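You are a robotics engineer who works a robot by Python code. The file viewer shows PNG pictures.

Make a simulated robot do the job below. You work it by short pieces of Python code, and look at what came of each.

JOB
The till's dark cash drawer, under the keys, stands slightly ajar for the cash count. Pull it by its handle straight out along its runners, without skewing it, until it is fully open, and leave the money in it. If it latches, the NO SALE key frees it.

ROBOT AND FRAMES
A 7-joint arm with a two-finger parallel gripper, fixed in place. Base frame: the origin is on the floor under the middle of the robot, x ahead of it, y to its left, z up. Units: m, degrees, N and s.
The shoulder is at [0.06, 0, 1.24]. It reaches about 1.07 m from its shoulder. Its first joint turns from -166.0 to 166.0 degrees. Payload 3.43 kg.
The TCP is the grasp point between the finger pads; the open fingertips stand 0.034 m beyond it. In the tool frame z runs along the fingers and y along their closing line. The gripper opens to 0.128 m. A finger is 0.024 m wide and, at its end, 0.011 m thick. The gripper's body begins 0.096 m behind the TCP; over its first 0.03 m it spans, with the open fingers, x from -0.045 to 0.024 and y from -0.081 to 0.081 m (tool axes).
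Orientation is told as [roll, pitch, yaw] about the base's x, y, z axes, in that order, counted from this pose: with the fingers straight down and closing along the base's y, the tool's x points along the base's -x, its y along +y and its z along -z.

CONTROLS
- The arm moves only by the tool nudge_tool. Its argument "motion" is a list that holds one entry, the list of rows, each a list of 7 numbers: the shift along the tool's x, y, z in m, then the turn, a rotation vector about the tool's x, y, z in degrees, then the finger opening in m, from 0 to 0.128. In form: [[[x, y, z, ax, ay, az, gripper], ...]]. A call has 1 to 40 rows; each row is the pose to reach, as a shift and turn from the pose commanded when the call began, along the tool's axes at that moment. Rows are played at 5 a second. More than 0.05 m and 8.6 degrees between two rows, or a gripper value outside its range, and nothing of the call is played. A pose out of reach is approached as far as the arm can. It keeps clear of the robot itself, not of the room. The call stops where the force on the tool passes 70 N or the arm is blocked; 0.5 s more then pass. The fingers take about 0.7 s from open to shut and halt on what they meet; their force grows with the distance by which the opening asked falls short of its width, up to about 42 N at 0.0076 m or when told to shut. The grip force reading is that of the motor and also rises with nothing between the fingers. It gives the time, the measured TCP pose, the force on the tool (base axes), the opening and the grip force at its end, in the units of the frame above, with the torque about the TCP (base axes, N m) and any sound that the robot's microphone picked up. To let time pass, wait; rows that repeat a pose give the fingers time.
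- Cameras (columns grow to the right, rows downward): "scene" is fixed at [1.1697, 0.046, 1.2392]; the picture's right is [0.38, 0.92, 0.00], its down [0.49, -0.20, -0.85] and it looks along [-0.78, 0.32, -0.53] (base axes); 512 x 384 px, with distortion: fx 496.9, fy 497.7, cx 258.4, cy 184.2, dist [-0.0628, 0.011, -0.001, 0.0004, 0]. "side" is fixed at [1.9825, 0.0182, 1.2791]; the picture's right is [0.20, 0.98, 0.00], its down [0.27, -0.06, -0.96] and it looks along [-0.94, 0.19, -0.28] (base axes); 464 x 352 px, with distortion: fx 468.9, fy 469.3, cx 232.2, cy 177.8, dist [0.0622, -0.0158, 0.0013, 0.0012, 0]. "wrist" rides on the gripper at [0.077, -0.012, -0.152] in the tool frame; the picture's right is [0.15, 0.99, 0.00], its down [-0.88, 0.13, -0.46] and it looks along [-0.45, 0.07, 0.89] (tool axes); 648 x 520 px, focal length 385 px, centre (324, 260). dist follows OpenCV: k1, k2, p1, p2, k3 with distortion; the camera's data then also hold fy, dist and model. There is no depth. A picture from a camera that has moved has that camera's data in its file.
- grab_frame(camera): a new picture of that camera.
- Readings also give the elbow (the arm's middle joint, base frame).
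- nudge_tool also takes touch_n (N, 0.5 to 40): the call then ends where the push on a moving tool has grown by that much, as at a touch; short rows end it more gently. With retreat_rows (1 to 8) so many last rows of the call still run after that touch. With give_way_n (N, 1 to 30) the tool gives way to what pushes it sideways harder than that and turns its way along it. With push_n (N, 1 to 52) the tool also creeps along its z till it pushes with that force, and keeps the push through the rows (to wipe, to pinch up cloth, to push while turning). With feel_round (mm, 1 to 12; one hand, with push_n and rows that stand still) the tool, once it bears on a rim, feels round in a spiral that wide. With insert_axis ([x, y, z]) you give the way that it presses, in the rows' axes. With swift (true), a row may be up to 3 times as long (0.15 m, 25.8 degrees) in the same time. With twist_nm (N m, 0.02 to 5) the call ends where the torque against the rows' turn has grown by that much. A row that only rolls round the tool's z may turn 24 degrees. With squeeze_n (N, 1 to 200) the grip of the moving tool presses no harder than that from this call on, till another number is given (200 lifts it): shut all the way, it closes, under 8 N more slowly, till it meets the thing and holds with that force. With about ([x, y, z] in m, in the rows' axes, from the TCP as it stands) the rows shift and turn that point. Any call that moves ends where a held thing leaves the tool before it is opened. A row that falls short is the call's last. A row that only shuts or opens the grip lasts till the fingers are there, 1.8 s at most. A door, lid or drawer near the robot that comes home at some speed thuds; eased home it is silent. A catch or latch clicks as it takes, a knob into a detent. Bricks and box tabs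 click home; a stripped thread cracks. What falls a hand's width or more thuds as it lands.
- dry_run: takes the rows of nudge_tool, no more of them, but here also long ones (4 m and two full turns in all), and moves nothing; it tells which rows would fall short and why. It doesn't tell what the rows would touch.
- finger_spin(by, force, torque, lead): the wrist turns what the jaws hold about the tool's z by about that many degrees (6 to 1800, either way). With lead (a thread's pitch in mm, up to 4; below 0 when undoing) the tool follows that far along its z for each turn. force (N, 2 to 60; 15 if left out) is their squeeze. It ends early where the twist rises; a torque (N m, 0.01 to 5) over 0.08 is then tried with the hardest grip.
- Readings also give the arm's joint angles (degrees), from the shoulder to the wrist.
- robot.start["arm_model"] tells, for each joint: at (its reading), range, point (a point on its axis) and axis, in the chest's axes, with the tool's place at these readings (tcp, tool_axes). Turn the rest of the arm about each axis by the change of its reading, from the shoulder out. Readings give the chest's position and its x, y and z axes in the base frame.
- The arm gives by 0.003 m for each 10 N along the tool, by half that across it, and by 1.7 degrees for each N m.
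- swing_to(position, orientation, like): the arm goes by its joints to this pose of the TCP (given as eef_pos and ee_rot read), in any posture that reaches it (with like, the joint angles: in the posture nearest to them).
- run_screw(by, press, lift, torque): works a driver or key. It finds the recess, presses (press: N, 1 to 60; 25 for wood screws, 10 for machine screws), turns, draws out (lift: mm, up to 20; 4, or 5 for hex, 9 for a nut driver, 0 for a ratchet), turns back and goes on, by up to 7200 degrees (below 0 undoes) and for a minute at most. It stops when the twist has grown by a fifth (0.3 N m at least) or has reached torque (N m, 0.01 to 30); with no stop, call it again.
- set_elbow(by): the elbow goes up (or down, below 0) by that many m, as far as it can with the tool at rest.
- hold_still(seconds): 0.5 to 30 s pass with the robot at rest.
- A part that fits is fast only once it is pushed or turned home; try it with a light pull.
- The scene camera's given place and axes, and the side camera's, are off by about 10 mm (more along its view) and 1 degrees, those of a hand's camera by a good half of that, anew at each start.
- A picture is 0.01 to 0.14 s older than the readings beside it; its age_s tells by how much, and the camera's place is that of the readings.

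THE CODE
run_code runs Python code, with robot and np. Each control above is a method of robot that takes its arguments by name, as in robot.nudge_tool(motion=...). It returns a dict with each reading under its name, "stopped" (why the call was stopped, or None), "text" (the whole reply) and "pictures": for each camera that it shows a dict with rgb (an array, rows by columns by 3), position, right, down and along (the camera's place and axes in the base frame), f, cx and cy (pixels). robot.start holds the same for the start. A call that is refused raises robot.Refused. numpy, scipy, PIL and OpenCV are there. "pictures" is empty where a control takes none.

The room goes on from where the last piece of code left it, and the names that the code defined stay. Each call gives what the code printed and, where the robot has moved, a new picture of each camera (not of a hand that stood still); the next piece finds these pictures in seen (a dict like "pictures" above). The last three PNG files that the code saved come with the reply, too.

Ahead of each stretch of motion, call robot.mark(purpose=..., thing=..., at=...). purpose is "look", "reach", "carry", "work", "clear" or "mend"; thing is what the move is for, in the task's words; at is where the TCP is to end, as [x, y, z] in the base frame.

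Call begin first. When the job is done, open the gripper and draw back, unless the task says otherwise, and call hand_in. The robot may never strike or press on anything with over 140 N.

Request:
begin()

```text
The code runs in /workdir/runs/start0.
clock: 0.0
eef_pos: [0.6616, 0.399, 1.0127]
ee_rot: [0.1, -0.1, 0.1]
force: [0.3, -0.5, 0.9]
ft_torque: [-0.01, -0.02, 0.0]
gripper_width: 0.1279
grasp_force: 0.1
joint angles: [-1.0, 92.9, -91.0, 69.3, 93.0, -90.0, 70.3]
elbow: [0.4949, 0.0468, 1.2604]
chest position: [0.0596, 0.0002, 1.2393]
chest axes: [[1.0, 0.0, 0.0], [0.0, 1.0, 0.0], [0.0, 0.0, 1.0]]
at 0 s; pictures: scene, wrist, side
```

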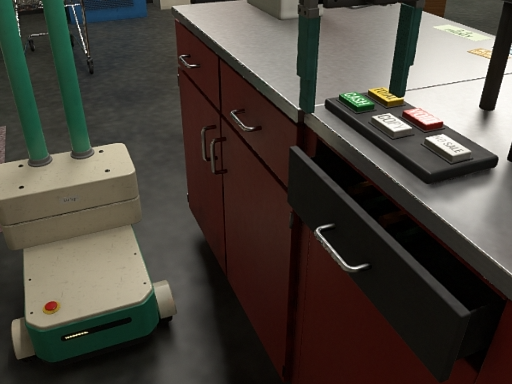

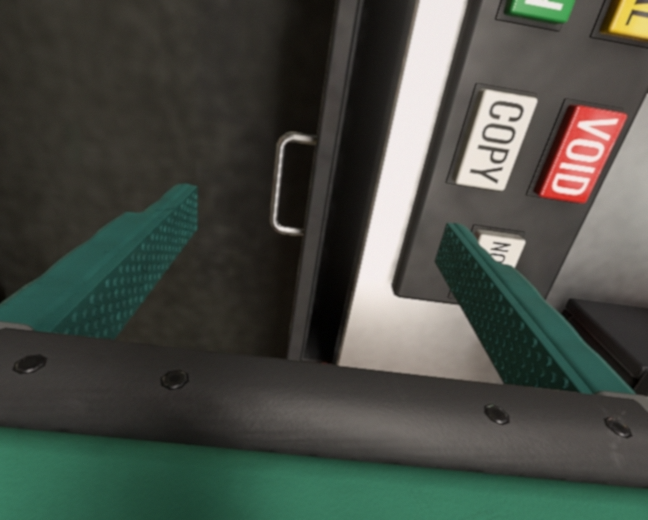

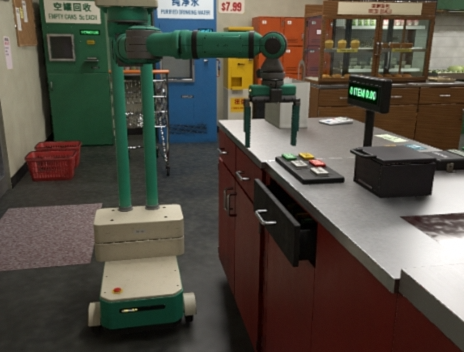

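```python
from PIL import Image
import cv2
s=robot.start
print(s.keys())
print(s['text'])
print(s['arm_model'])
for k,p in s['pictures'].items():
    print(k,{a:b for a,b in p.items() if a!='rgb'})
def crop(p,box,sc,name):
    im=Image.fromarray(p['rgb']).crop(box)
    im=im.resize((im.width*sc,im.height*sc),Image.BICUBIC)
    im.save(name)
P=s['pictures']
crop(P['scene'],(270,120,512,384),4,'a.png')
crop(P['wrist'],(240,0,440,380),3,'b.png')
crop(P['side'],(220,130,360,280),7,'c.png')
```

```text
dict_keys(['stopped', 'text', 'clock', 'eef_pos', 'ee_rot', 'force', 'ft_torque', 'gripper_width', 'grasp_force', 'joint angles', 'elbow', 'chest position', 'chest axes', 'pictures', 'arm_model'])
clock: 0.0
eef_pos: [0.6616, 0.399, 1.0127]
ee_rot: [0.1, -0.1, 0.1]
force: [0.3, -0.5, 0.9]
ft_torque: [-0.01, -0.02, 0.0]
gripper_width: 0.1279
grasp_force: 0.1
joint angles: [-1.0, 92.9, -91.0, 69.3, 93.0, -90.0, 70.3]
elbow: [0.4949, 0.0468, 1.2604]
chest position: [0.0596, 0.0002, 1.2393]
chest axes: [[1.0, 0.0, 0.0], [0.0, 1.0, 0.0], [0.0, 0.0, 1.0]]
{'at': [-0.98, 92.89, -91.0, 69.34, 93.03, -89.96, 70.29], 'range': [[-164.0, 164.0], [-84.0, 124.0], [-147.0, 147.0], [2.0, 147.0], [-164.0, 164.0], [-115.0, 115.0], [-172.0, 172.0]], 'point': [[0.0, -0.0001, 0.1002], [0.0, -0.0001, 0.0002], [0.1302, 0.0022, 0.0067], [0.4334, 0.0479, 0.0213], [0.5131, 0.1503, 0.0237], [0.6015, 0.3971, 0.0241], [0.6015, 0.3972, -0.0459]], 'axis': [[0.0, 0.0, -1.0], [0.017, -0.9999, 0.0], [0.9986, 0.017, 0.0503], [-0.0506, 0.0165, 0.9986], [0.3372, 0.9414, 0.0015], [0.9414, -0.3372, 0.0003], [0.001, 0.0019, -1.0]], 'slides': [False, False, False, False, False, False, False], 'tcp': [0.6017, 0.3975, -0.2269], 'tool_axes': [[-1.0, 0.0, -0.001], [0.0, 1.0, 0.0019], [0.001, 0.0019, -1.0]]}
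scene {'position': array([1.1697, 0.046 , 1.2392]), 'right': array([0.3801, 0.9249, 0.    ]), 'down': array([ 0.4896, -0.2012, -0.8484]), 'along': array([-0.7847,  0.3225, -0.5293]), 'f': 496.9, 'cx': 258.4, 'cy': 184.2, 'fy': 497.7, 'dist': array([-0.0628,  0.011 , -0.001 ,  0.0004,  0.    ]), 'model': 'radial', 'age_s': 0.056}
wrist {'position': array([0.5833, 0.3842, 1.166 ]), 'right': array([-0.1467,  0.9892,  0.0035]), 'down': array([0.8796, 0.1288, 0.4578]), 'along': array([ 0.4524,  0.0703, -0.889 ]), 'f': 385.3, 'cx': 324.0, 'cy': 260.0, 'age_s': 0.035}
side {'position': array([1.9825, 0.0182, 1.2791]), 'right': array([0.2012, 0.9796, 0.    ]), 'down': array([ 0.2711, -0.0557, -0.9609]), 'along': array([-0.9413,  0.1933, -0.2767]), 'f': 468.9, 'cx': 232.2, 'cy': 177.8, 'fy': 469.3, 'dist': array([ 0.0622, -0.0158,  0.0013,  0.0012,  0.    ]), 'model': 'radial', 'age_s': 0.026}
at 0 s; pictures: a.png, b.png, c.png
```

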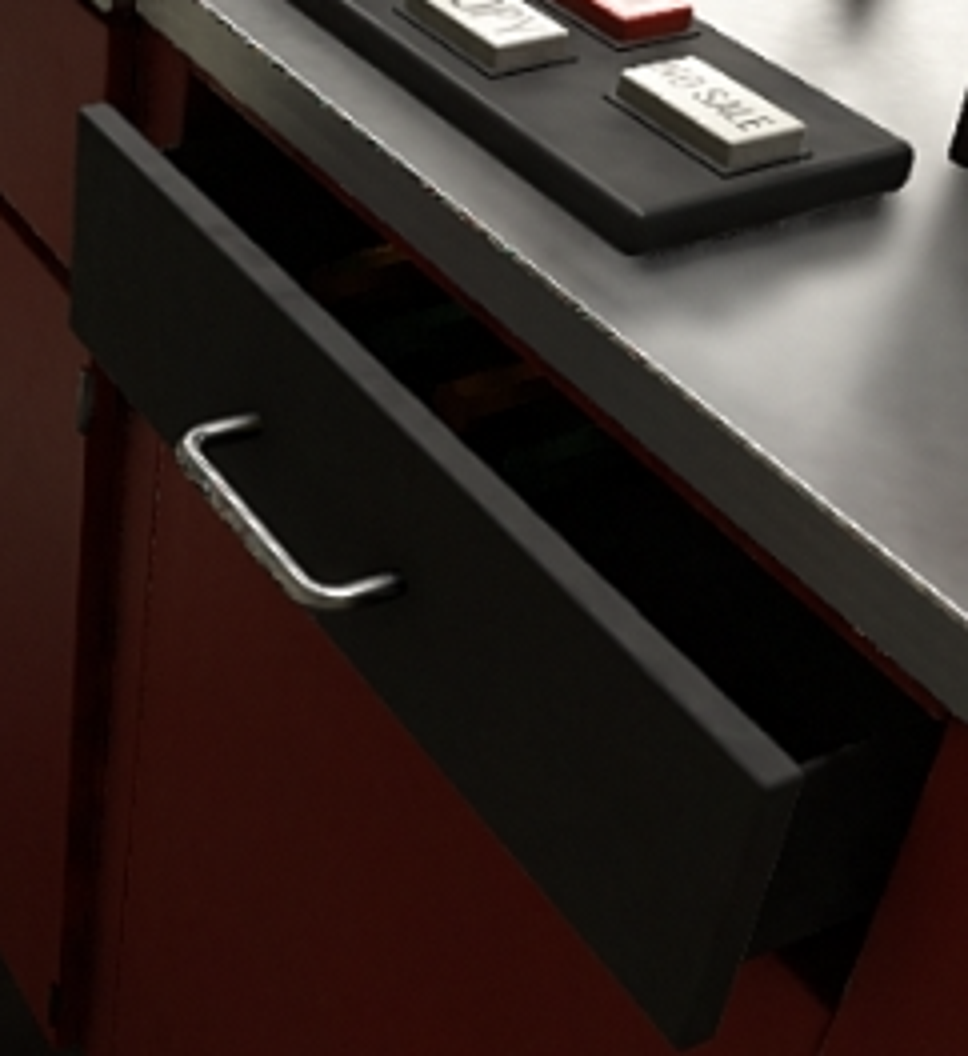

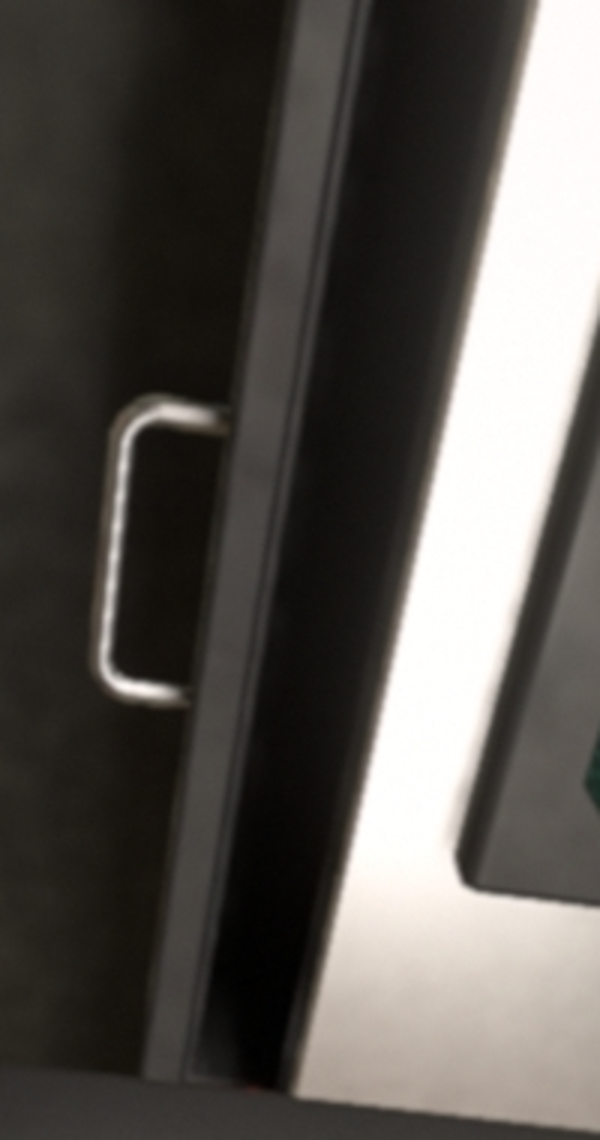

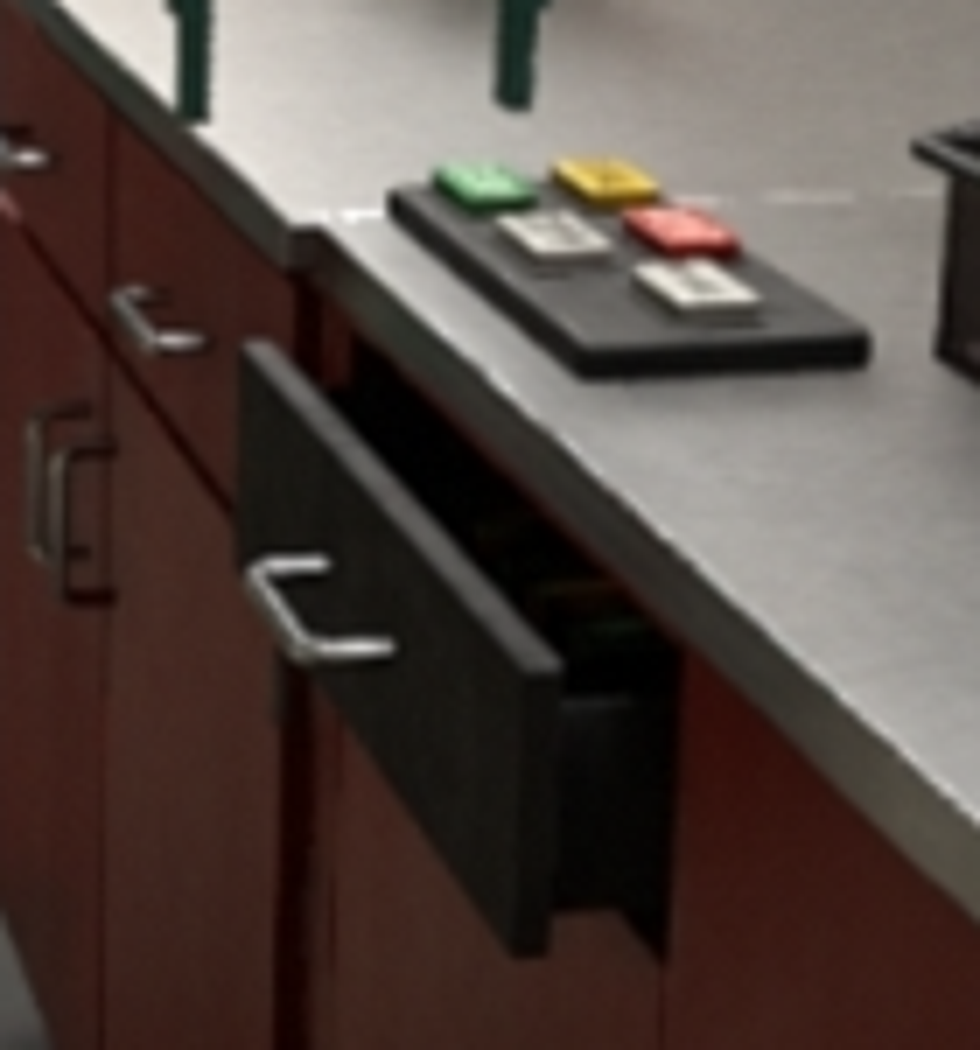

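```python
def ray(p,uv):
    K=np.array([[p['f'],0,p['cx']],[0,p.get('fy',p['f']),p['cy']],[0,0,1]])
    d=np.array(p.get('dist',np.zeros(5)),float)
    n=cv2.undistortPoints(np.array([[uv]],float),K,d)[0,0]
    v=p['right']*n[0]+p['down']*n[1]+p['along']
    return np.array(p['position']),v/np.linalg.norm(v)
def proj(p,X):
    X=np.atleast_2d(X)-p['position']
    c=np.stack([X@p['right'],X@p['down'],X@p['along']],1)
    K=np.array([[p['f'],0,p['cx']],[0,p.get('fy',p['f']),p['cy']],[0,0,1]])
    d=np.array(p.get('dist',np.zeros(5)),float)
    return cv2.projectPoints(c,np.zeros(3),np.zeros(3),K,d)[0][:,0]
def tri(obs):
    A=np.zeros((3,3));b=np.zeros(3)
    for p,uv in obs:
        o,v=ray(p,uv);M=np.eye(3)-np.outer(v,v);A+=M;b+=M@o
    X=np.linalg.solve(A,b)
    return X.round(4),[ (proj(p,X)[0]-uv).round(1).tolist() for p,uv in obs]
def onp(p,uv,ax,val):
    o,v=ray(p,uv);return (o+v*(val-o[ax])/v[ax]).round(4)
A=lambda x,y:(P['scene'],(270+x/4-.5,120+y/4-.5))
B=lambda x,y:(P['wrist'],(240+x/3-.5,y/3-.5))
C=lambda x,y:(P['side'],(220+x/7-.5,130+y/7-.5))
for n,o in dict(
 root_far=[A(256,425),B(232,420),C(328,565)],
 root_near=[A(398,584),B(190,697),C(392,647)],
 cor_far=[A(190,443),B(132,420),C(258,572)],
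 cor_near=[A(312,594),B(108,682),C(303,651)],
 top_far=[A(92,106),C(255,343)],
 top_near=[A(782,778),C(543,668)],
 bot_near=[A(695,1045),C(530,955)],
 copy=[(P['scene'],(391,122)),(P['wrist'],(497,140)),C(553,228)],
 void=[(P['scene'],(423,117)),(P['wrist'],(587,154)),C(682,225)],
 finger1=[(P['scene'],(307,111)),(P['wrist'],(188,187)),C(195,122)],
 finger2=[(P['scene'],(397,95)),(P['wrist'],(453,226)),C(513,108)],
 ).items():
    print(n,tri(o), tri(o[:2])[0])
for z in (0.86,0.87,0.88):
    print([onp(*B(*q),2,z) for q in [(300,0),(148,1070),(355,0),(185,1075)]])
print([onp(*B(*q),2,0.92) for q in [(540,0),(300,1090)]])
```

```text
root_far (array([0.6493, 0.3919, 0.7784]), [[4.2, 1.7], [3.6, -1.1], [-2.8, -0.7]]) [0.649  0.3867 0.783 ]
root_near (array([0.7484, 0.3914, 0.7778]), [[4.2, 2.1], [4.3, -0.7], [-3.1, -0.9]]) [0.7472 0.386  0.7827]
cor_far (array([0.6535, 0.3598, 0.7805]), [[3.7, 2.6], [3.5, -1.3], [-2.5, -1.2]]) [0.6532 0.3554 0.7863]
cor_near (array([0.7448, 0.3583, 0.7794]), [[3.9, 3.4], [1.5, -2.4], [-1.7, -1.6]]) [0.7436 0.3552 0.7858]
top_far (array([0.4373, 0.4183, 0.8148]), [[1.5, -1.5], [-0.8, 0.7]]) [0.4373 0.4183 0.8148]
top_near (array([0.8948, 0.4136, 0.8207]), [[0.8, -0.7], [-0.3, 0.3]]) [0.8948 0.4136 0.8207]
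bot_near (array([0.8971, 0.4113, 0.7046]), [[1.0, -0.8], [-0.5, 0.3]]) [0.8971 0.4113 0.7046]
copy (array([0.609 , 0.5043, 0.9159]), [[4.7, 1.9], [8.4, -1.5], [-3.2, -0.2]]) [0.6095 0.4958 0.9212]
void (array([0.6087, 0.5665, 0.9135]), [[4.8, 1.9], [9.1, -2.1], [-3.1, -0.0]]) [0.6098 0.556  0.9195]
finger1 (array([0.6474, 0.3314, 0.9811]), [[2.2, -0.1], [9.4, 1.7], [-2.4, -0.3]]) [0.6473 0.3275 0.9817]
finger2 (array([0.6496, 0.4701, 0.9802]), [[2.3, 1.9], [13.8, 3.9], [-3.1, 0.1]]) [0.6489 0.4636 0.9828]
[array([0.5455, 0.3901, 0.86  ]), array([0.8539, 0.389 , 0.86  ]), array([0.5437, 0.4021, 0.86  ]), array([0.8543, 0.4018, 0.86  ])]
[array([0.5467, 0.3899, 0.87  ]), array([0.845 , 0.3888, 0.87  ]), array([0.545 , 0.4015, 0.87  ]), array([0.8454, 0.4012, 0.87  ])]
[array([0.5479, 0.3897, 0.88  ]), array([0.8362, 0.3887, 0.88  ]), array([0.5463, 0.4009, 0.88  ]), array([0.8365, 0.4006, 0.88  ])]
[array([0.5466, 0.4311, 0.92  ]), array([0.8019, 0.4306, 0.92  ])]
at 0 s; pictures: none, as the robot has not moved
```

```python
from scipy.spatial.transform import Rotation as Rot
crop(P['scene'],(280,0,440,130),6,'a.png')
crop(P['side'],(225,20,325,160),7,'c.png')
R0=np.diag([-1.,1,-1])
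def Rof(e): return Rot.from_euler('xyz',e,degrees=True).as_matrix()@R0
def row(p0,Ra,p,Rb,g):
    return [*(Ra.T@(np.array(p)-p0)),*Rot.from_matrix(Ra.T@Rb).as_rotvec(degrees=True),g]
p0=np.array(s['eef_pos']);Ra=Rof(s['ee_rot'])
Rg=Rof([15,0,0]);print(Rg)
bar=np.array([0.70,0.356,0.782])
g=bar-Rg[:,2]*0.014
pre=g-Rg[:,2]*0.09
rows=[row(p0,Ra,q,Rg,0.03) for q in [pre,g]+[g+[0,-d,0] for d in (0.1,0.2,0.3,0.4,0.45)]]
print(robot.dry_run(motion=[[list(map(float,r)) for r in rows]])['text'])
for k in P:
    print(k,proj(P[k],np.array([p0+Ra@[a,b,0.034] for b in(-0.075,-0.064,0.064,0.075) for a in(-.012,.012)])).round(1).tolist())
crop(P['wrist'],(130,150,520,300),3,'b.png')
```

```text
[[-1.          0.          0.        ]
 [ 0.          0.96592583  0.25881905]
 [ 0.          0.25881905 -0.96592583]]
every row is in reach
scene [[313.7, 121.6], [304.9, 114.3], [321.5, 120.2], [312.5, 113.0], [405.5, 105.0], [394.9, 98.6], [412.2, 103.8], [401.4, 97.5]]
wrist [[184.9, 233.6], [184.0, 189.8], [206.0, 236.3], [206.3, 192.9], [440.1, 267.0], [453.0, 227.0], [459.4, 269.5], [473.2, 229.8]]
side [[244.6, 149.4], [242.8, 147.7], [248.3, 149.3], [246.4, 147.5], [290.0, 147.3], [287.5, 145.6], [293.5, 147.1], [290.9, 145.4]]
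at 0 s; pictures: scene, wrist, side, a.png, c.png, b.png
```

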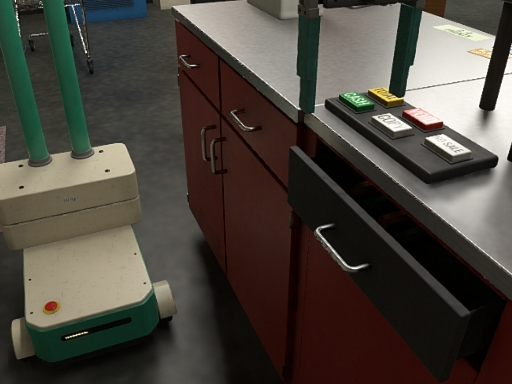

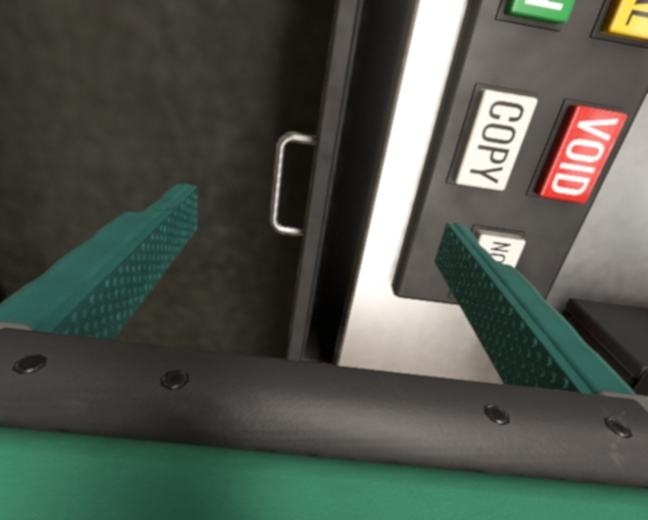

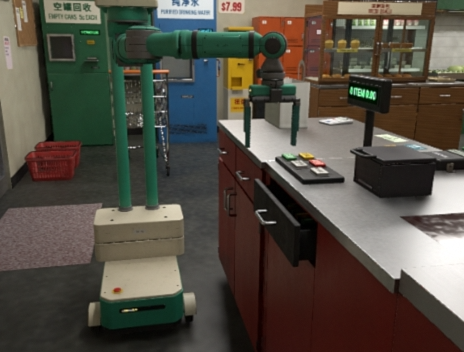

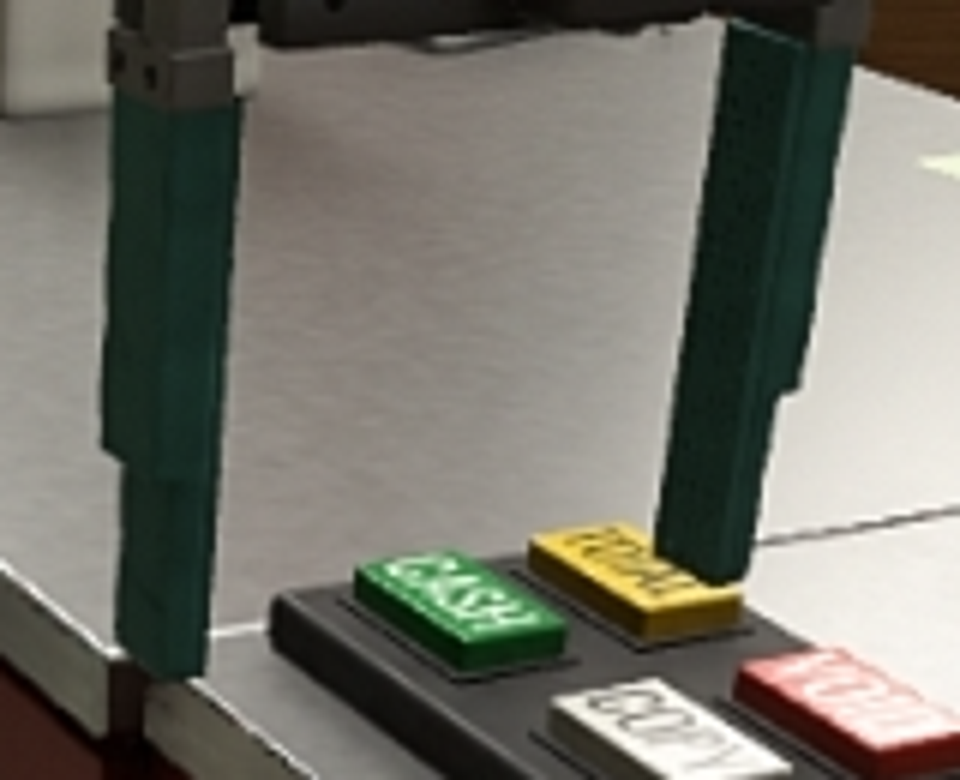

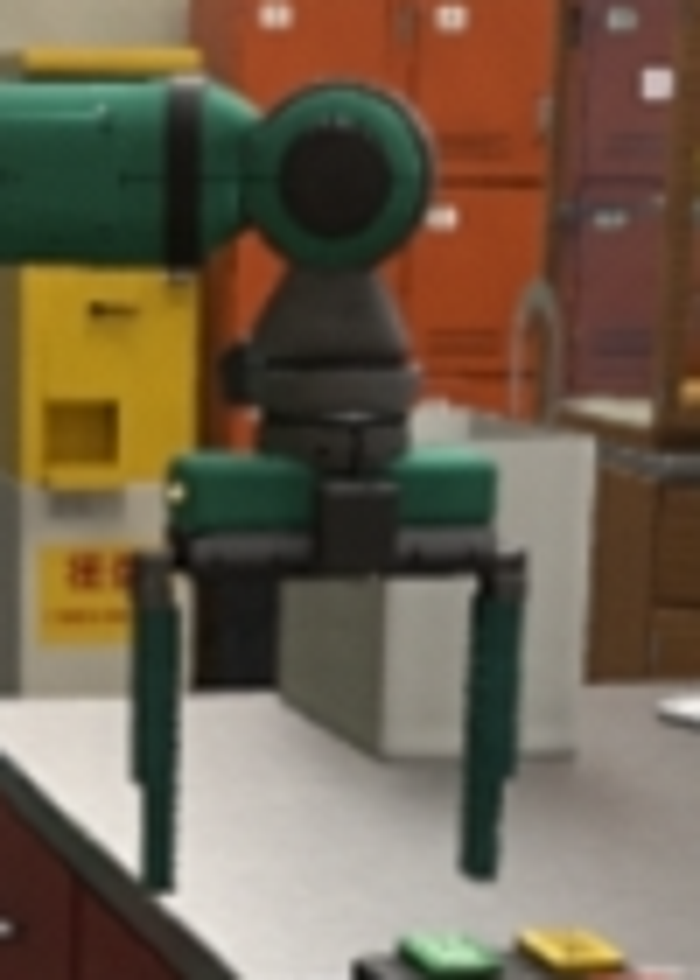

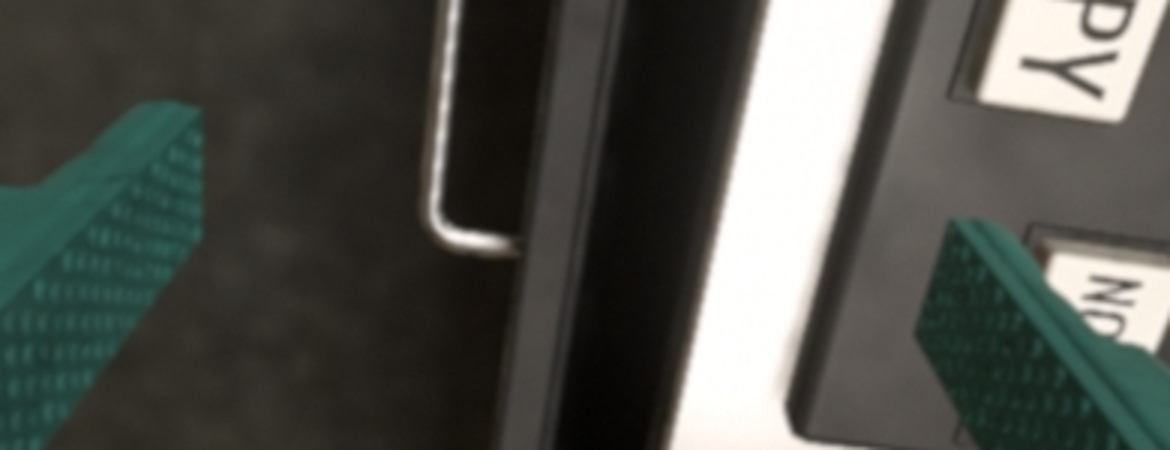

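```python
from scipy.optimize import least_squares
def corr(p,c,Rt=None):
    q=dict(p)
    Rm=np.stack([p['right'],p['down'],p['along']],1)
    Rn=Rm@Rot.from_rotvec(c[:3]).as_matrix()
    q['right'],q['down'],q['along']=Rn.T
    q['position']=p['position']+Rm@c[3:]
    return q
known=[]  # cam name, pic, X, uv
T=lambda a,b,c=0.034:p0+Ra@[a,b,c]
for X,uv in [(T(.012,-.064),(197,186.2)),(T(-.012,-.064),(197,229)),(T(.012,.064),(446.7,223)),(T(-.012,.064),(435,260))]: known.append(('wrist',P['wrist'],X,uv))
for X,uv in [(T(-.012,-.075),(306.5,112.7)),(T(-.012,-.064),(313.7,111.7)),(T(-.012,.064),(398.3,97)),(T(-.012,.075),(404.3,95.7)),(T(.012,.064),(388.7,91))]: known.append(('scene',P['scene'],X,uv))
for X,uv in [(T(-.012,-.0695),(247.5,147.3)),(T(-.012,.0695),(293.5,145.5)),(T(0,0,-.251),(272,45))]: known.append(('side',P['side'],X,uv))
nm=lambda o:[(k,)+x for k,x in zip(['scene','wrist','side'],o)]
pts=dict(root_far=nm([A(256,425),B(232,420),C(328,565)]),root_near=nm([A(398,584),B(190,697),C(392,647)]),
 cor_far=nm([A(190,443),B(132,420),C(258,572)]),cor_near=nm([A(312,594),B(108,682),C(303,651)]),
 copy=nm([(P['scene'],(391,122)),(P['wrist'],(501,140)),C(553,228)]),void=nm([(P['scene'],(423,117)),(P['wrist'],(589,154)),C(682,225)]))
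cn=['scene','wrist','side']
def solve():
    names=list(pts)
    X0=np.concatenate([np.zeros(18)]+[tri([o[1:] for o in pts[n]])[0] for n in names])
    def f(x):
        c={k:x[6*i:6*i+6] for i,k in enumerate(cn)};r=[]
        for k in cn:
            w=0.6 if k=='wrist' else 1
            r+=list(c[k][:3]/(0.012*w))+list(c[k][3:]/(0.008*w))
        for k,p,X,uv in known: r+=list((proj(corr(p,c[k]),X)[0]-uv)/1.0)
        for i,n in enumerate(names):
            for k,p,uv in pts[n]: r+=list((proj(corr(p,c[k]),x[18+3*i:21+3*i])[0]-uv)/1.0)
        return np.array(r)
    o=least_squares(f,X0,x_scale=0.01)
    print('rms',np.sqrt(np.mean(o.fun**2)))
    for i,n in enumerate(names): print(n,o.x[18+3*i:21+3*i].round(4))
    return {k:o.x[6*i:6*i+6] for i,k in enumerate(cn)}
cc=solve();print(cc)
W=corr(P['wrist'],cc['wrist']);S=corr(P['scene'],cc['scene']);D=corr(P['side'],cc['side'])
print('front edge',[onp(W,B(*q)[1],2,0.84) for q in [(287,0),(145,1070),(355,0),(185,1075)]])
print('counter edge',[onp(W,B(*q)[1],2,0.89) for q in [(540,0),(300,1090)]])
for y in (0.39,0.395,0.40):
    print([onp(S,A(*q)[1],1,y) for q in [(80,108),(762,788),(680,1050)]],[onp(D,C(*q)[1],1,y) for q in [(243,345),(525,672),(513,955)]])
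```

```text
rms 0.5481244944400228
root_far [0.6562 0.3932 0.7713]
root_near [0.7566 0.3921 0.7721]
cor_far [0.6606 0.3609 0.7744]
cor_near [0.7532 0.3605 0.7748]
copy [0.6138 0.5084 0.9091]
void [0.6139 0.57   0.9075]
{'scene': array([-0.00386136,  0.00924863, -0.00174272,  0.00292258,  0.0090188 ,
       -0.0036162 ]), 'wrist': array([-0.00398301,  0.0011986 , -0.00353756,  0.00360977,  0.00218018,
        0.00241344]), 'side': array([-0.00386567, -0.00279361,  0.0001793 , -0.00012782,  0.00012972,
        0.00394319])}
front edge [array([0.5474, 0.3913, 0.84  ]), array([0.8755, 0.3933, 0.84  ]), array([0.545 , 0.4071, 0.84  ]), array([0.8757, 0.408 , 0.84  ])]
counter edge [array([0.5457, 0.4405, 0.89  ]), array([0.8318, 0.4411, 0.89  ])]
[array([0.5015, 0.39  , 0.8339]), array([0.9224, 0.39  , 0.8352]), array([0.9242, 0.39  , 0.725 ])] [array([0.5161, 0.39  , 0.8341]), array([0.9324, 0.39  , 0.832 ]), array([0.9304, 0.39  , 0.7196])]
[array([0.4916, 0.395 , 0.8281]), array([0.9187, 0.395 , 0.8294]), array([0.9205, 0.395 , 0.7176])] [array([0.4964, 0.395 , 0.8281]), array([0.9183, 0.395 , 0.826 ]), array([0.9163, 0.395 , 0.7121])]
[array([0.4818, 0.4   , 0.8223]), array([0.915 , 0.4   , 0.8237]), array([0.9168, 0.4   , 0.7102])] [array([0.4767, 0.4   , 0.8221]), array([0.9042, 0.4   , 0.8199]), array([0.9021, 0.4   , 0.7046])]
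at 0 s; pictures: none, as the robot has not moved
```

```python
Rg=Rof([12,0,0])
bar=np.array([0.706,0.357,0.773])
g=bar-Rg[:,2]*0.012
pre=g-Rg[:,2]*0.065
sm=lambda t:(lambda u:u*u*(3-2*u))(np.clip(t,0,1))
rows=[];N=12
rv=Rot.from_matrix(Ra.T@Rg).as_rotvec()
c1=p0+np.array([0.025,-0.05,-0.02]);c2=pre-Rg[:,2]*0.08
for i in range(1,N+1):
    t=sm(i/N)
    q=(1-t)**3*p0+3*(1-t)**2*t*c1+3*(1-t)*t*t*c2+t**3*pre
    u=sm(i/(N-3))
    rows.append(list(map(float,row(p0,Ra,q,Ra@Rot.from_rotvec(rv*u).as_matrix(),0.1279+(0.028-0.1279)*sm(i/7)))))
robot.mark(purpose='reach',thing="the cash drawer's handle",at=g.round(4).tolist())
r=robot.nudge_tool(motion=[rows]);print(r['text'])
pc,Rc=pre.copy(),Rg.copy()
```

```text
clock: 2.8
eef_pos: [0.7044, 0.3396, 0.8492]
ee_rot: [12.0, 0.0, 0.0]
force: [0.4, 0.2, -0.2]
ft_torque: [0.01, -0.03, 0.03]
gripper_width: 0.0282
grasp_force: 0.0
joint angles: [9.2, 78.4, -93.4, 69.5, 86.3, -72.4, 59.8]
elbow: [0.4832, -0.0266, 1.1523]
joints allow a turn about the tool's z of: [110.0, -230.0]
chest position: [0.0596, 0.0002, 1.2393]
chest axes: [[1.0, 0.0, 0.0], [0.0, 1.0, -0.0001], [0.0, 0.0001, 1.0]]
at 3 s; pictures: scene, wrist, side
```

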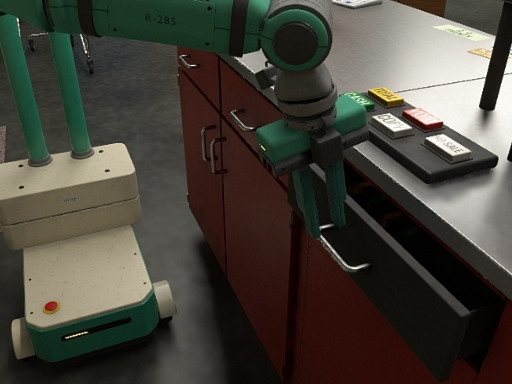

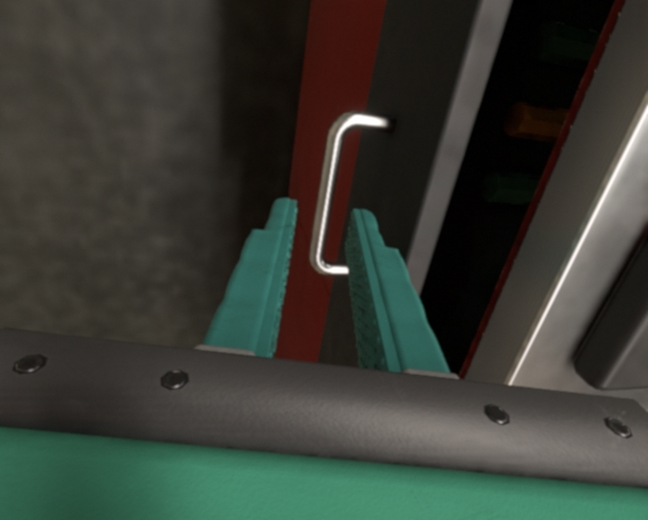

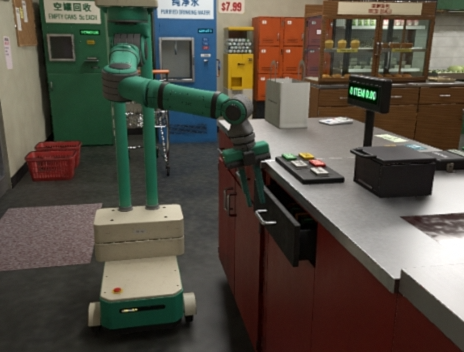

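```python
P1=dict(seen)
W1=corr(P1['wrist'],cc['wrist'])
p1=np.array(r['eef_pos']);R1=Rof(r['ee_rot'])
from PIL import ImageDraw
def overlay(p,box,sc,name,Xs,gam=1):
    a=(255*(p['rgb']/255.)**gam).astype(np.uint8)
    im=Image.fromarray(a).crop(box);im=im.resize((im.width*sc,im.height*sc),Image.BICUBIC)
    d=ImageDraw.Draw(im)
    for X,col in Xs:
        for u,v in proj(p,np.array(X,float)):
            x=(u+.5-box[0])*sc;y=(v+.5-box[1])*sc
            d.ellipse([x-3,y-3,x+3,y+3],fill=col)
    im.save(name)
tips=lambda p,R,w:[p+R@[a,b,0.034] for a in(-.012,.012) for b in(-w/2-.011,-w/2,w/2,w/2+.011)]
Xs=[(tips(p1,R1,.028),'yellow'),([bar+[d,0,0] for d in(-.035,0,.035)],'blue'),([[.6562,.3932,.772],[.7566,.3921,.772]],'red')]
overlay(W1,(260,90,440,300),5,'a.png',Xs,0.7)
overlay(corr(P1['scene'],cc['scene']),(285,180,395,290),8,'b.png',Xs,0.7)
overlay(corr(P1['side'],cc['side']),(230,175,290,235),14,'c.png',Xs,0.7)
```

```text
at 3 s; pictures: a.png, b.png, c.png
```

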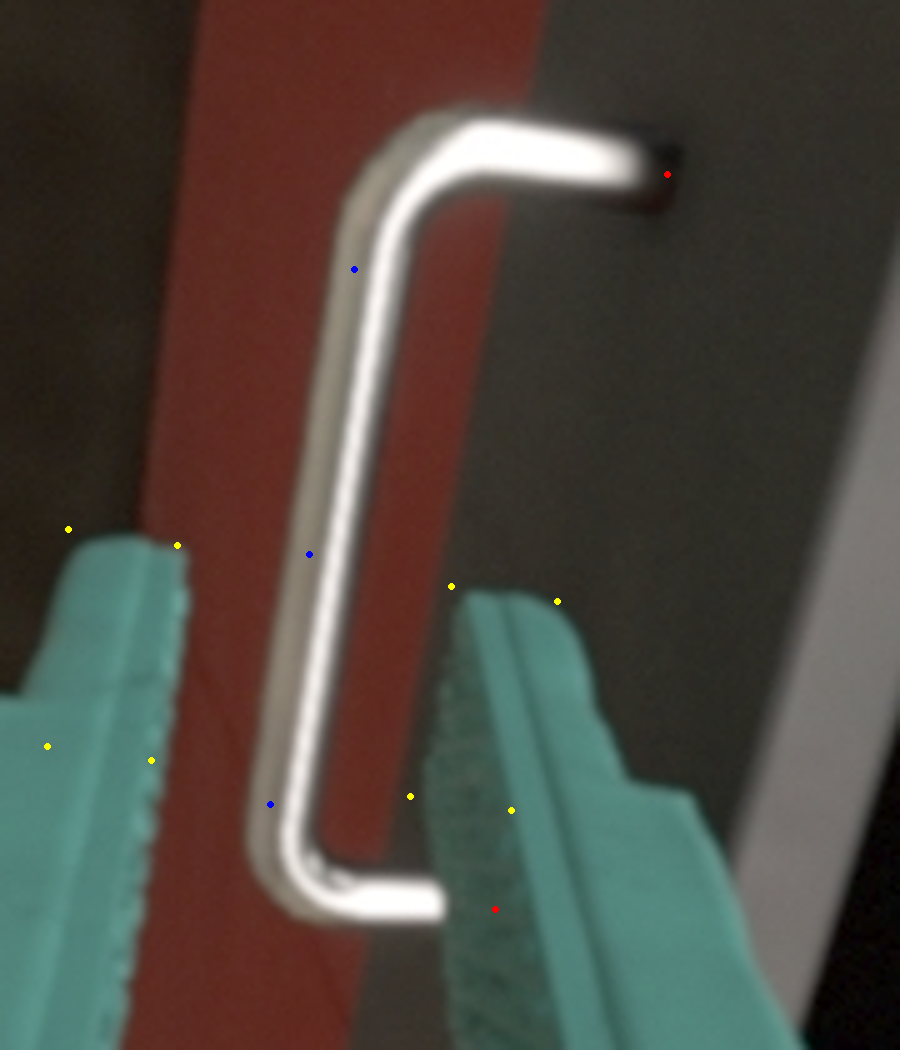

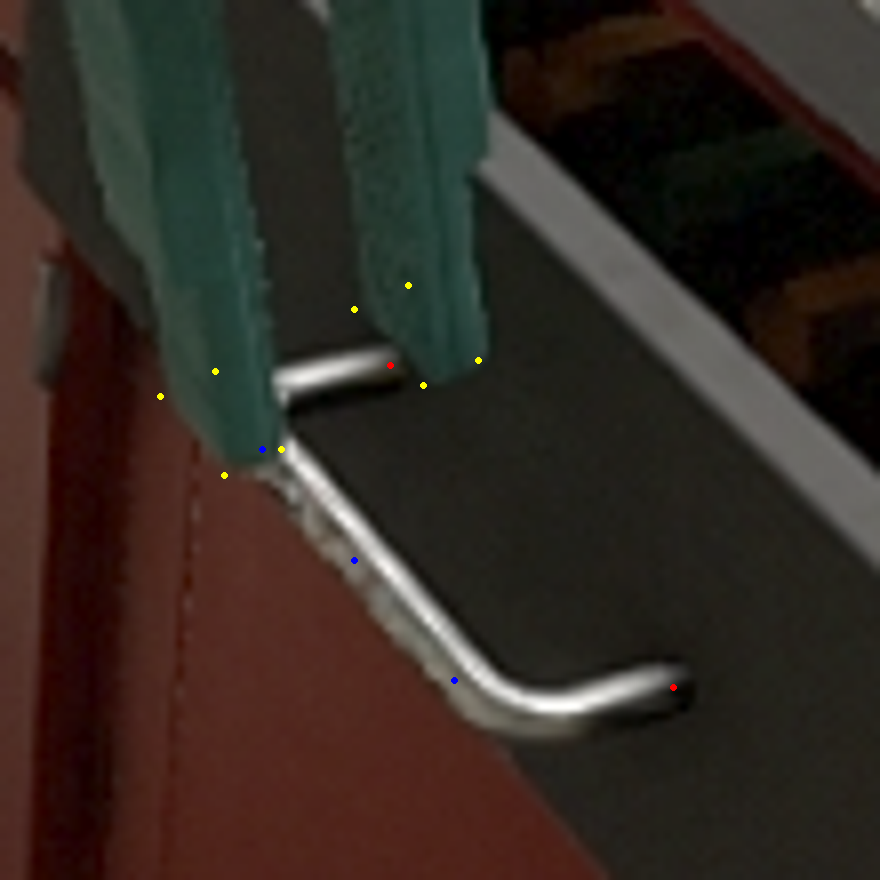

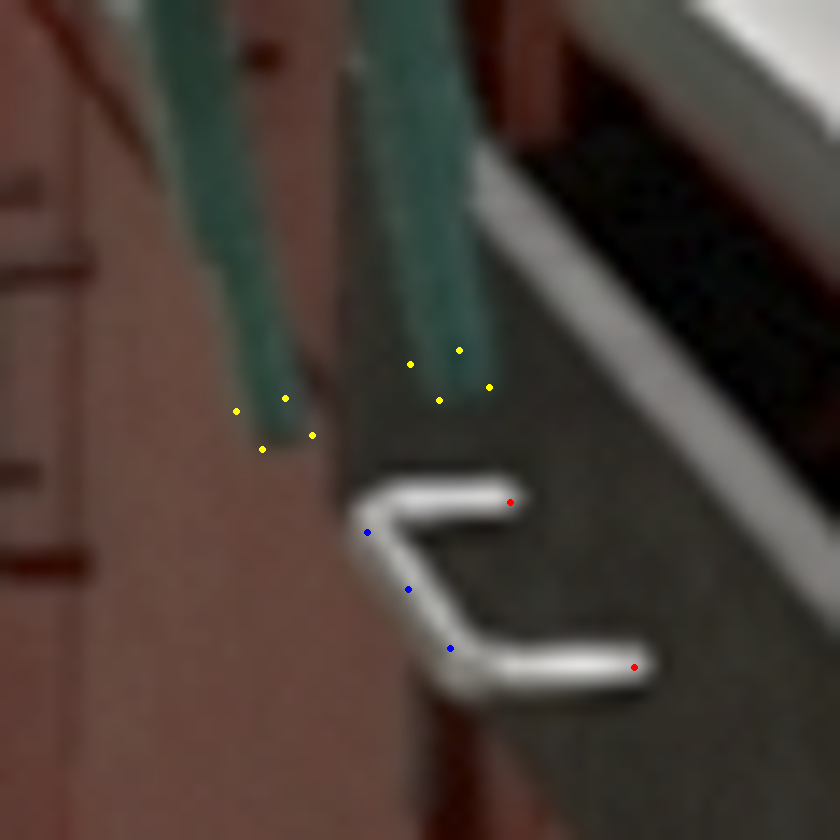

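```python
g=bar+np.array([0.0005,0.001,0])-Rg[:,2]*0.012
rows=[];N=7
for i in range(1,N+1):
    t=sm(i/N)
    rows.append(list(map(float,row(pc,Rc,pc+(g-pc)*t,Rg,0.028))))
r=robot.nudge_tool(motion=[rows]);print(r['text'])
pc=g.copy()
if r['stopped'] is None and np.linalg.norm(r['force'])<3:
    r=robot.nudge_tool(motion=[[[0,0,0,0,0,0,0.0]]]);print(r['text'])
```

```text
clock: 4.6
eef_pos: [0.7057, 0.3535, 0.7865]
ee_rot: [12.0, 0.0, 0.0]
force: [-0.1, -0.3, 0.3]
ft_torque: [-0.03, -0.01, 0.02]
gripper_width: 0.0282
grasp_force: 0.0
joint angles: [5.6, 74.1, -95.1, 62.7, 84.5, -68.2, 57.0]
elbow: [0.4783, -0.0026, 1.1192]
joints allow a turn about the tool's z of: [110.0, -230.0]
chest position: [0.0596, 0.0002, 1.2393]
chest axes: [[1.0, 0.0, 0.0], [0.0, 1.0, 0.0], [0.0, 0.0, 1.0]]
clock: 5.1
eef_pos: [0.706, 0.3542, 0.7864]
ee_rot: [12.2, -0.2, 0.4]
force: [-0.5, 1.7, 1.4]
mean force: [0.56, 0.96, 1.31]
ft_torque: [0.05, -0.07, 0.26]
gripper_width: 0.0097
grasp_force: 42.5
joint angles: [5.6, 74.1, -95.0, 62.8, 84.5, -68.1, 56.8]
elbow: [0.4783, -0.0026, 1.1192]
joints allow a turn about the tool's z of: [110.0, -230.0]
chest position: [0.0595, 0.0002, 1.2393]
chest axes: [[1.0, 0.0, 0.0001], [0.0, 1.0, 0.0], [-0.0001, 0.0, 1.0]]
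at 5 s; pictures: scene, wrist, side
```

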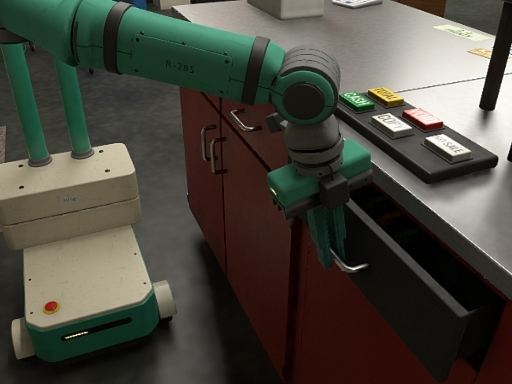

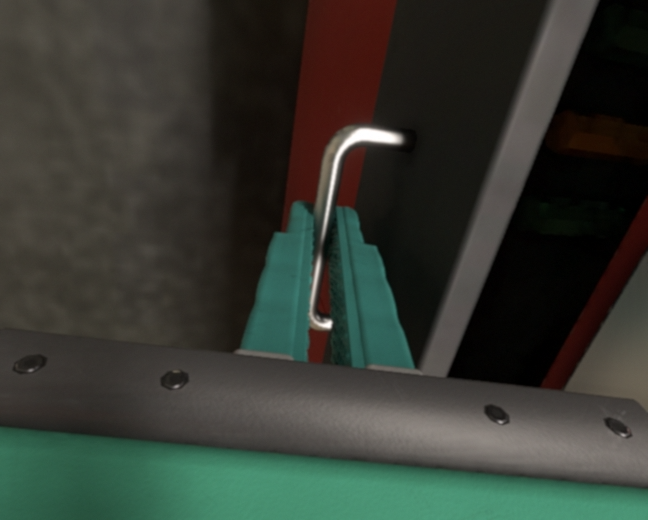

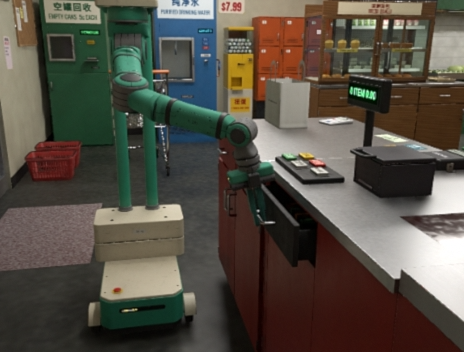

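```python
robot.mark(purpose='work',thing="the cash drawer, by its handle",at=(pc+[0,-0.30,0]).round(4).tolist())
ds=np.concatenate([[0.002,0.006],0.006+0.01*np.arange(1,39)])
rows=[list(map(float,row(pc,Rc,pc+[0,-d,0],Rc,0.0))) for d in ds]
r=robot.nudge_tool(motion=[rows],touch_n=18,give_way_n=6);print(r['text'])
```

```text
clock: 16.8
eef_pos: [0.707, 0.0917, 0.7863]
ee_rot: [12.8, -0.5, 0.6]
force: [1.3, 1.1, 0.6]
ft_torque: [0.23, -0.25, -0.03]
gripper_width: 0.0097
grasp_force: 42.0
joint angles: [36.6, 70.6, -94.5, 80.8, 80.3, -73.3, 43.6]
elbow: [0.4108, -0.2086, 1.0935]
joints allow a turn about the tool's z of: [130.0, -210.0]
chest position: [0.0595, 0.0001, 1.2393]
chest axes: [[1.0, 0.0, 0.0], [0.0, 1.0, 0.0], [0.0, 0.0, 1.0]]
stopped in row 29: the force on the tool changed by as much as was asked; the commanded pose now lies on the row's line, as far along as the tool got
at 17 s; pictures: scene, wrist, side
```

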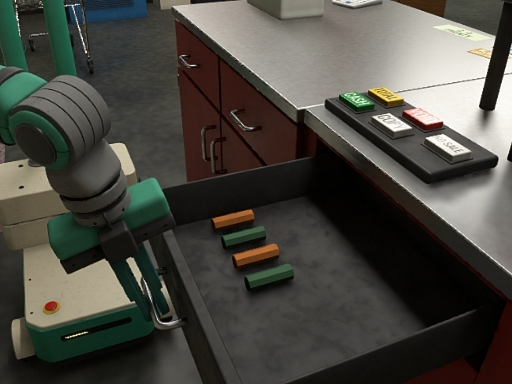

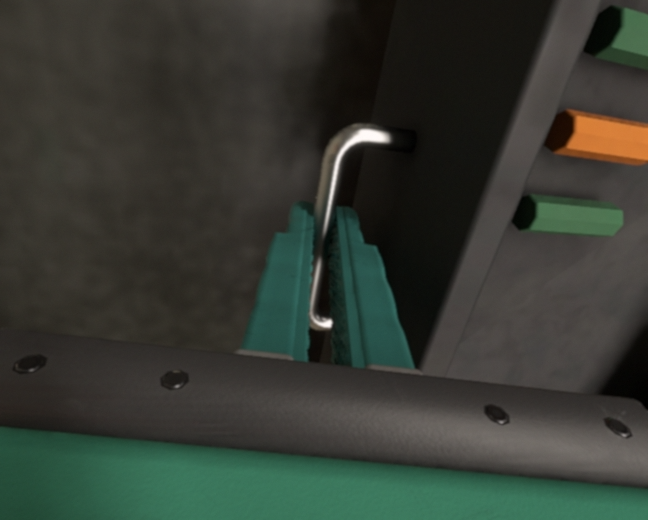

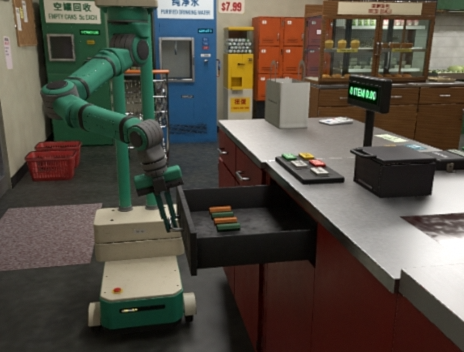

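```python
P2=dict(seen)
overlay(corr(P2['scene'],cc['scene']),(130,120,512,384),3,'a.png',[],0.45)
overlay(corr(P2['side'],cc['side']),(140,150,340,290),6,'b.png',[],0.45)
print('cabinet face', onp(D,C(680,650)[1],0,0.915), onp(S,A(945,715)[1],0,0.915))
```

```text
cabinet face [0.915  0.4555 0.8285] [0.915  0.4679 0.8247]
at 17 s; pictures: a.png, b.png
```

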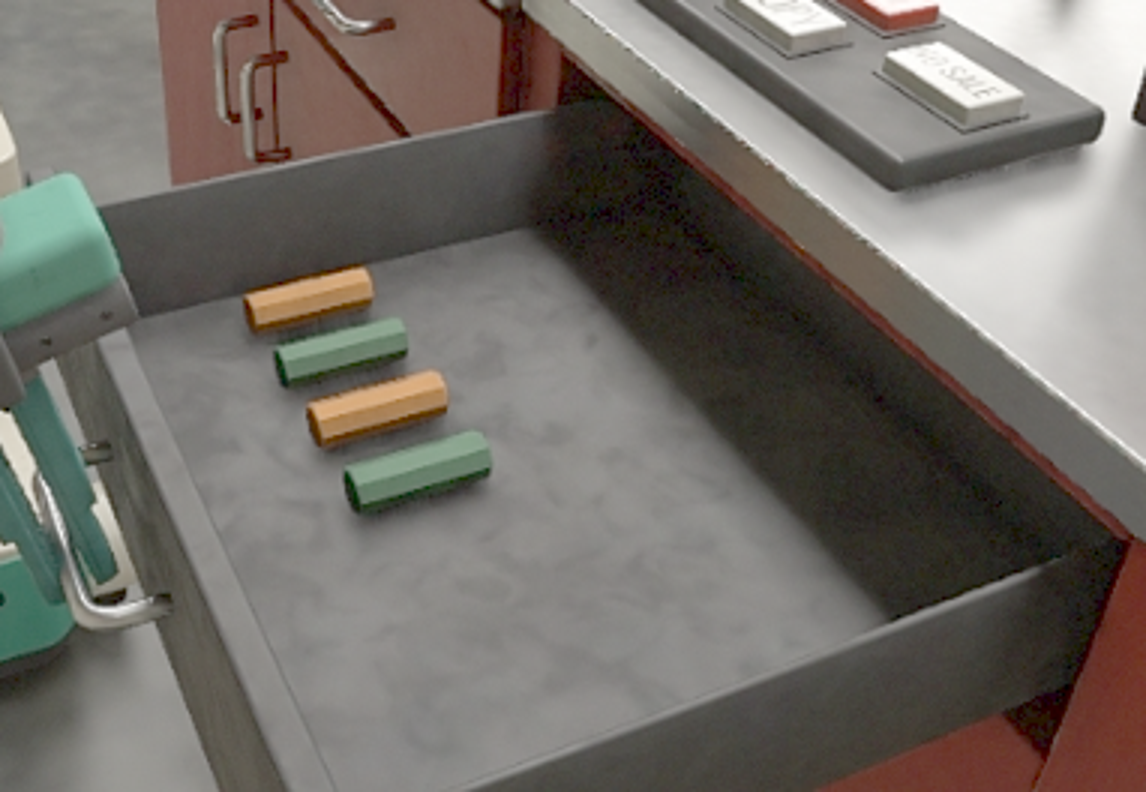

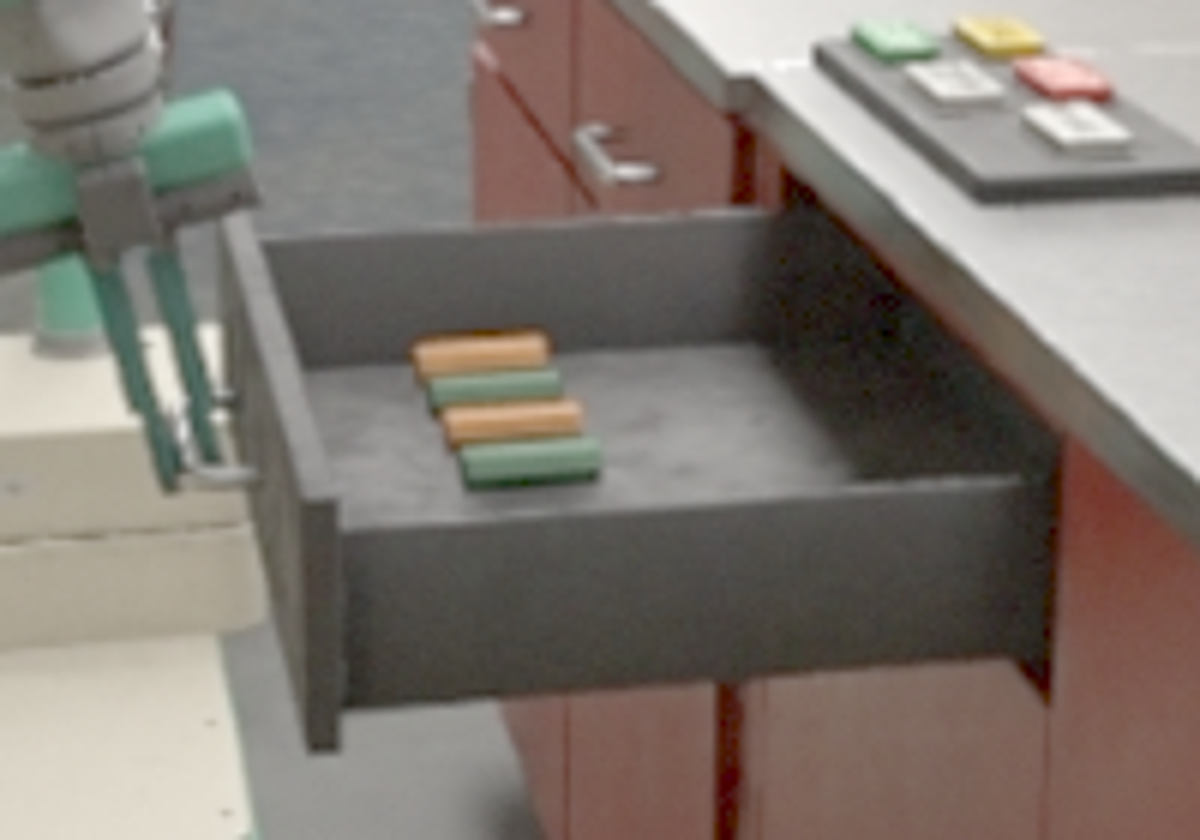

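```python
fr=[robot.grab_frame(camera='scene')['pictures']['scene']['rgb'].astype(float) for _ in range(6)]
m=np.mean(fr,0)
box=(280,130,512,340);sc=5
a=np.clip(m/28,0,1)**0.7*255
im=Image.fromarray(a.astype(np.uint8)).crop(box);im=im.resize((im.width*sc,im.height*sc),Image.BICUBIC);im.save('a.png')
A2=lambda x,y:(130+x/3-.5,120+y/3-.5)
print('far wall/floor',onp(S,A2(530,226),0,0.515),onp(S,A2(140,316),0,0.515))
for z in (0.72,0.73): print([onp(S,A2(*q),2,z) for q in [(760,290),(1020,540),(535,228),(880,615)]])
```

```text
far wall/floor [0.515  0.4216 0.7349] [0.515  0.1785 0.7356]
[array([0.6079, 0.5273, 0.72  ]), array([0.8283, 0.5251, 0.72  ]), array([0.4984, 0.4347, 0.72  ]), array([0.8396, 0.4326, 0.72  ])]
[array([0.619 , 0.5179, 0.73  ]), array([0.8351, 0.5157, 0.73  ]), array([0.5116, 0.4271, 0.73  ]), array([0.8462, 0.4251, 0.73  ])]
at 17 s; pictures: a.png
```

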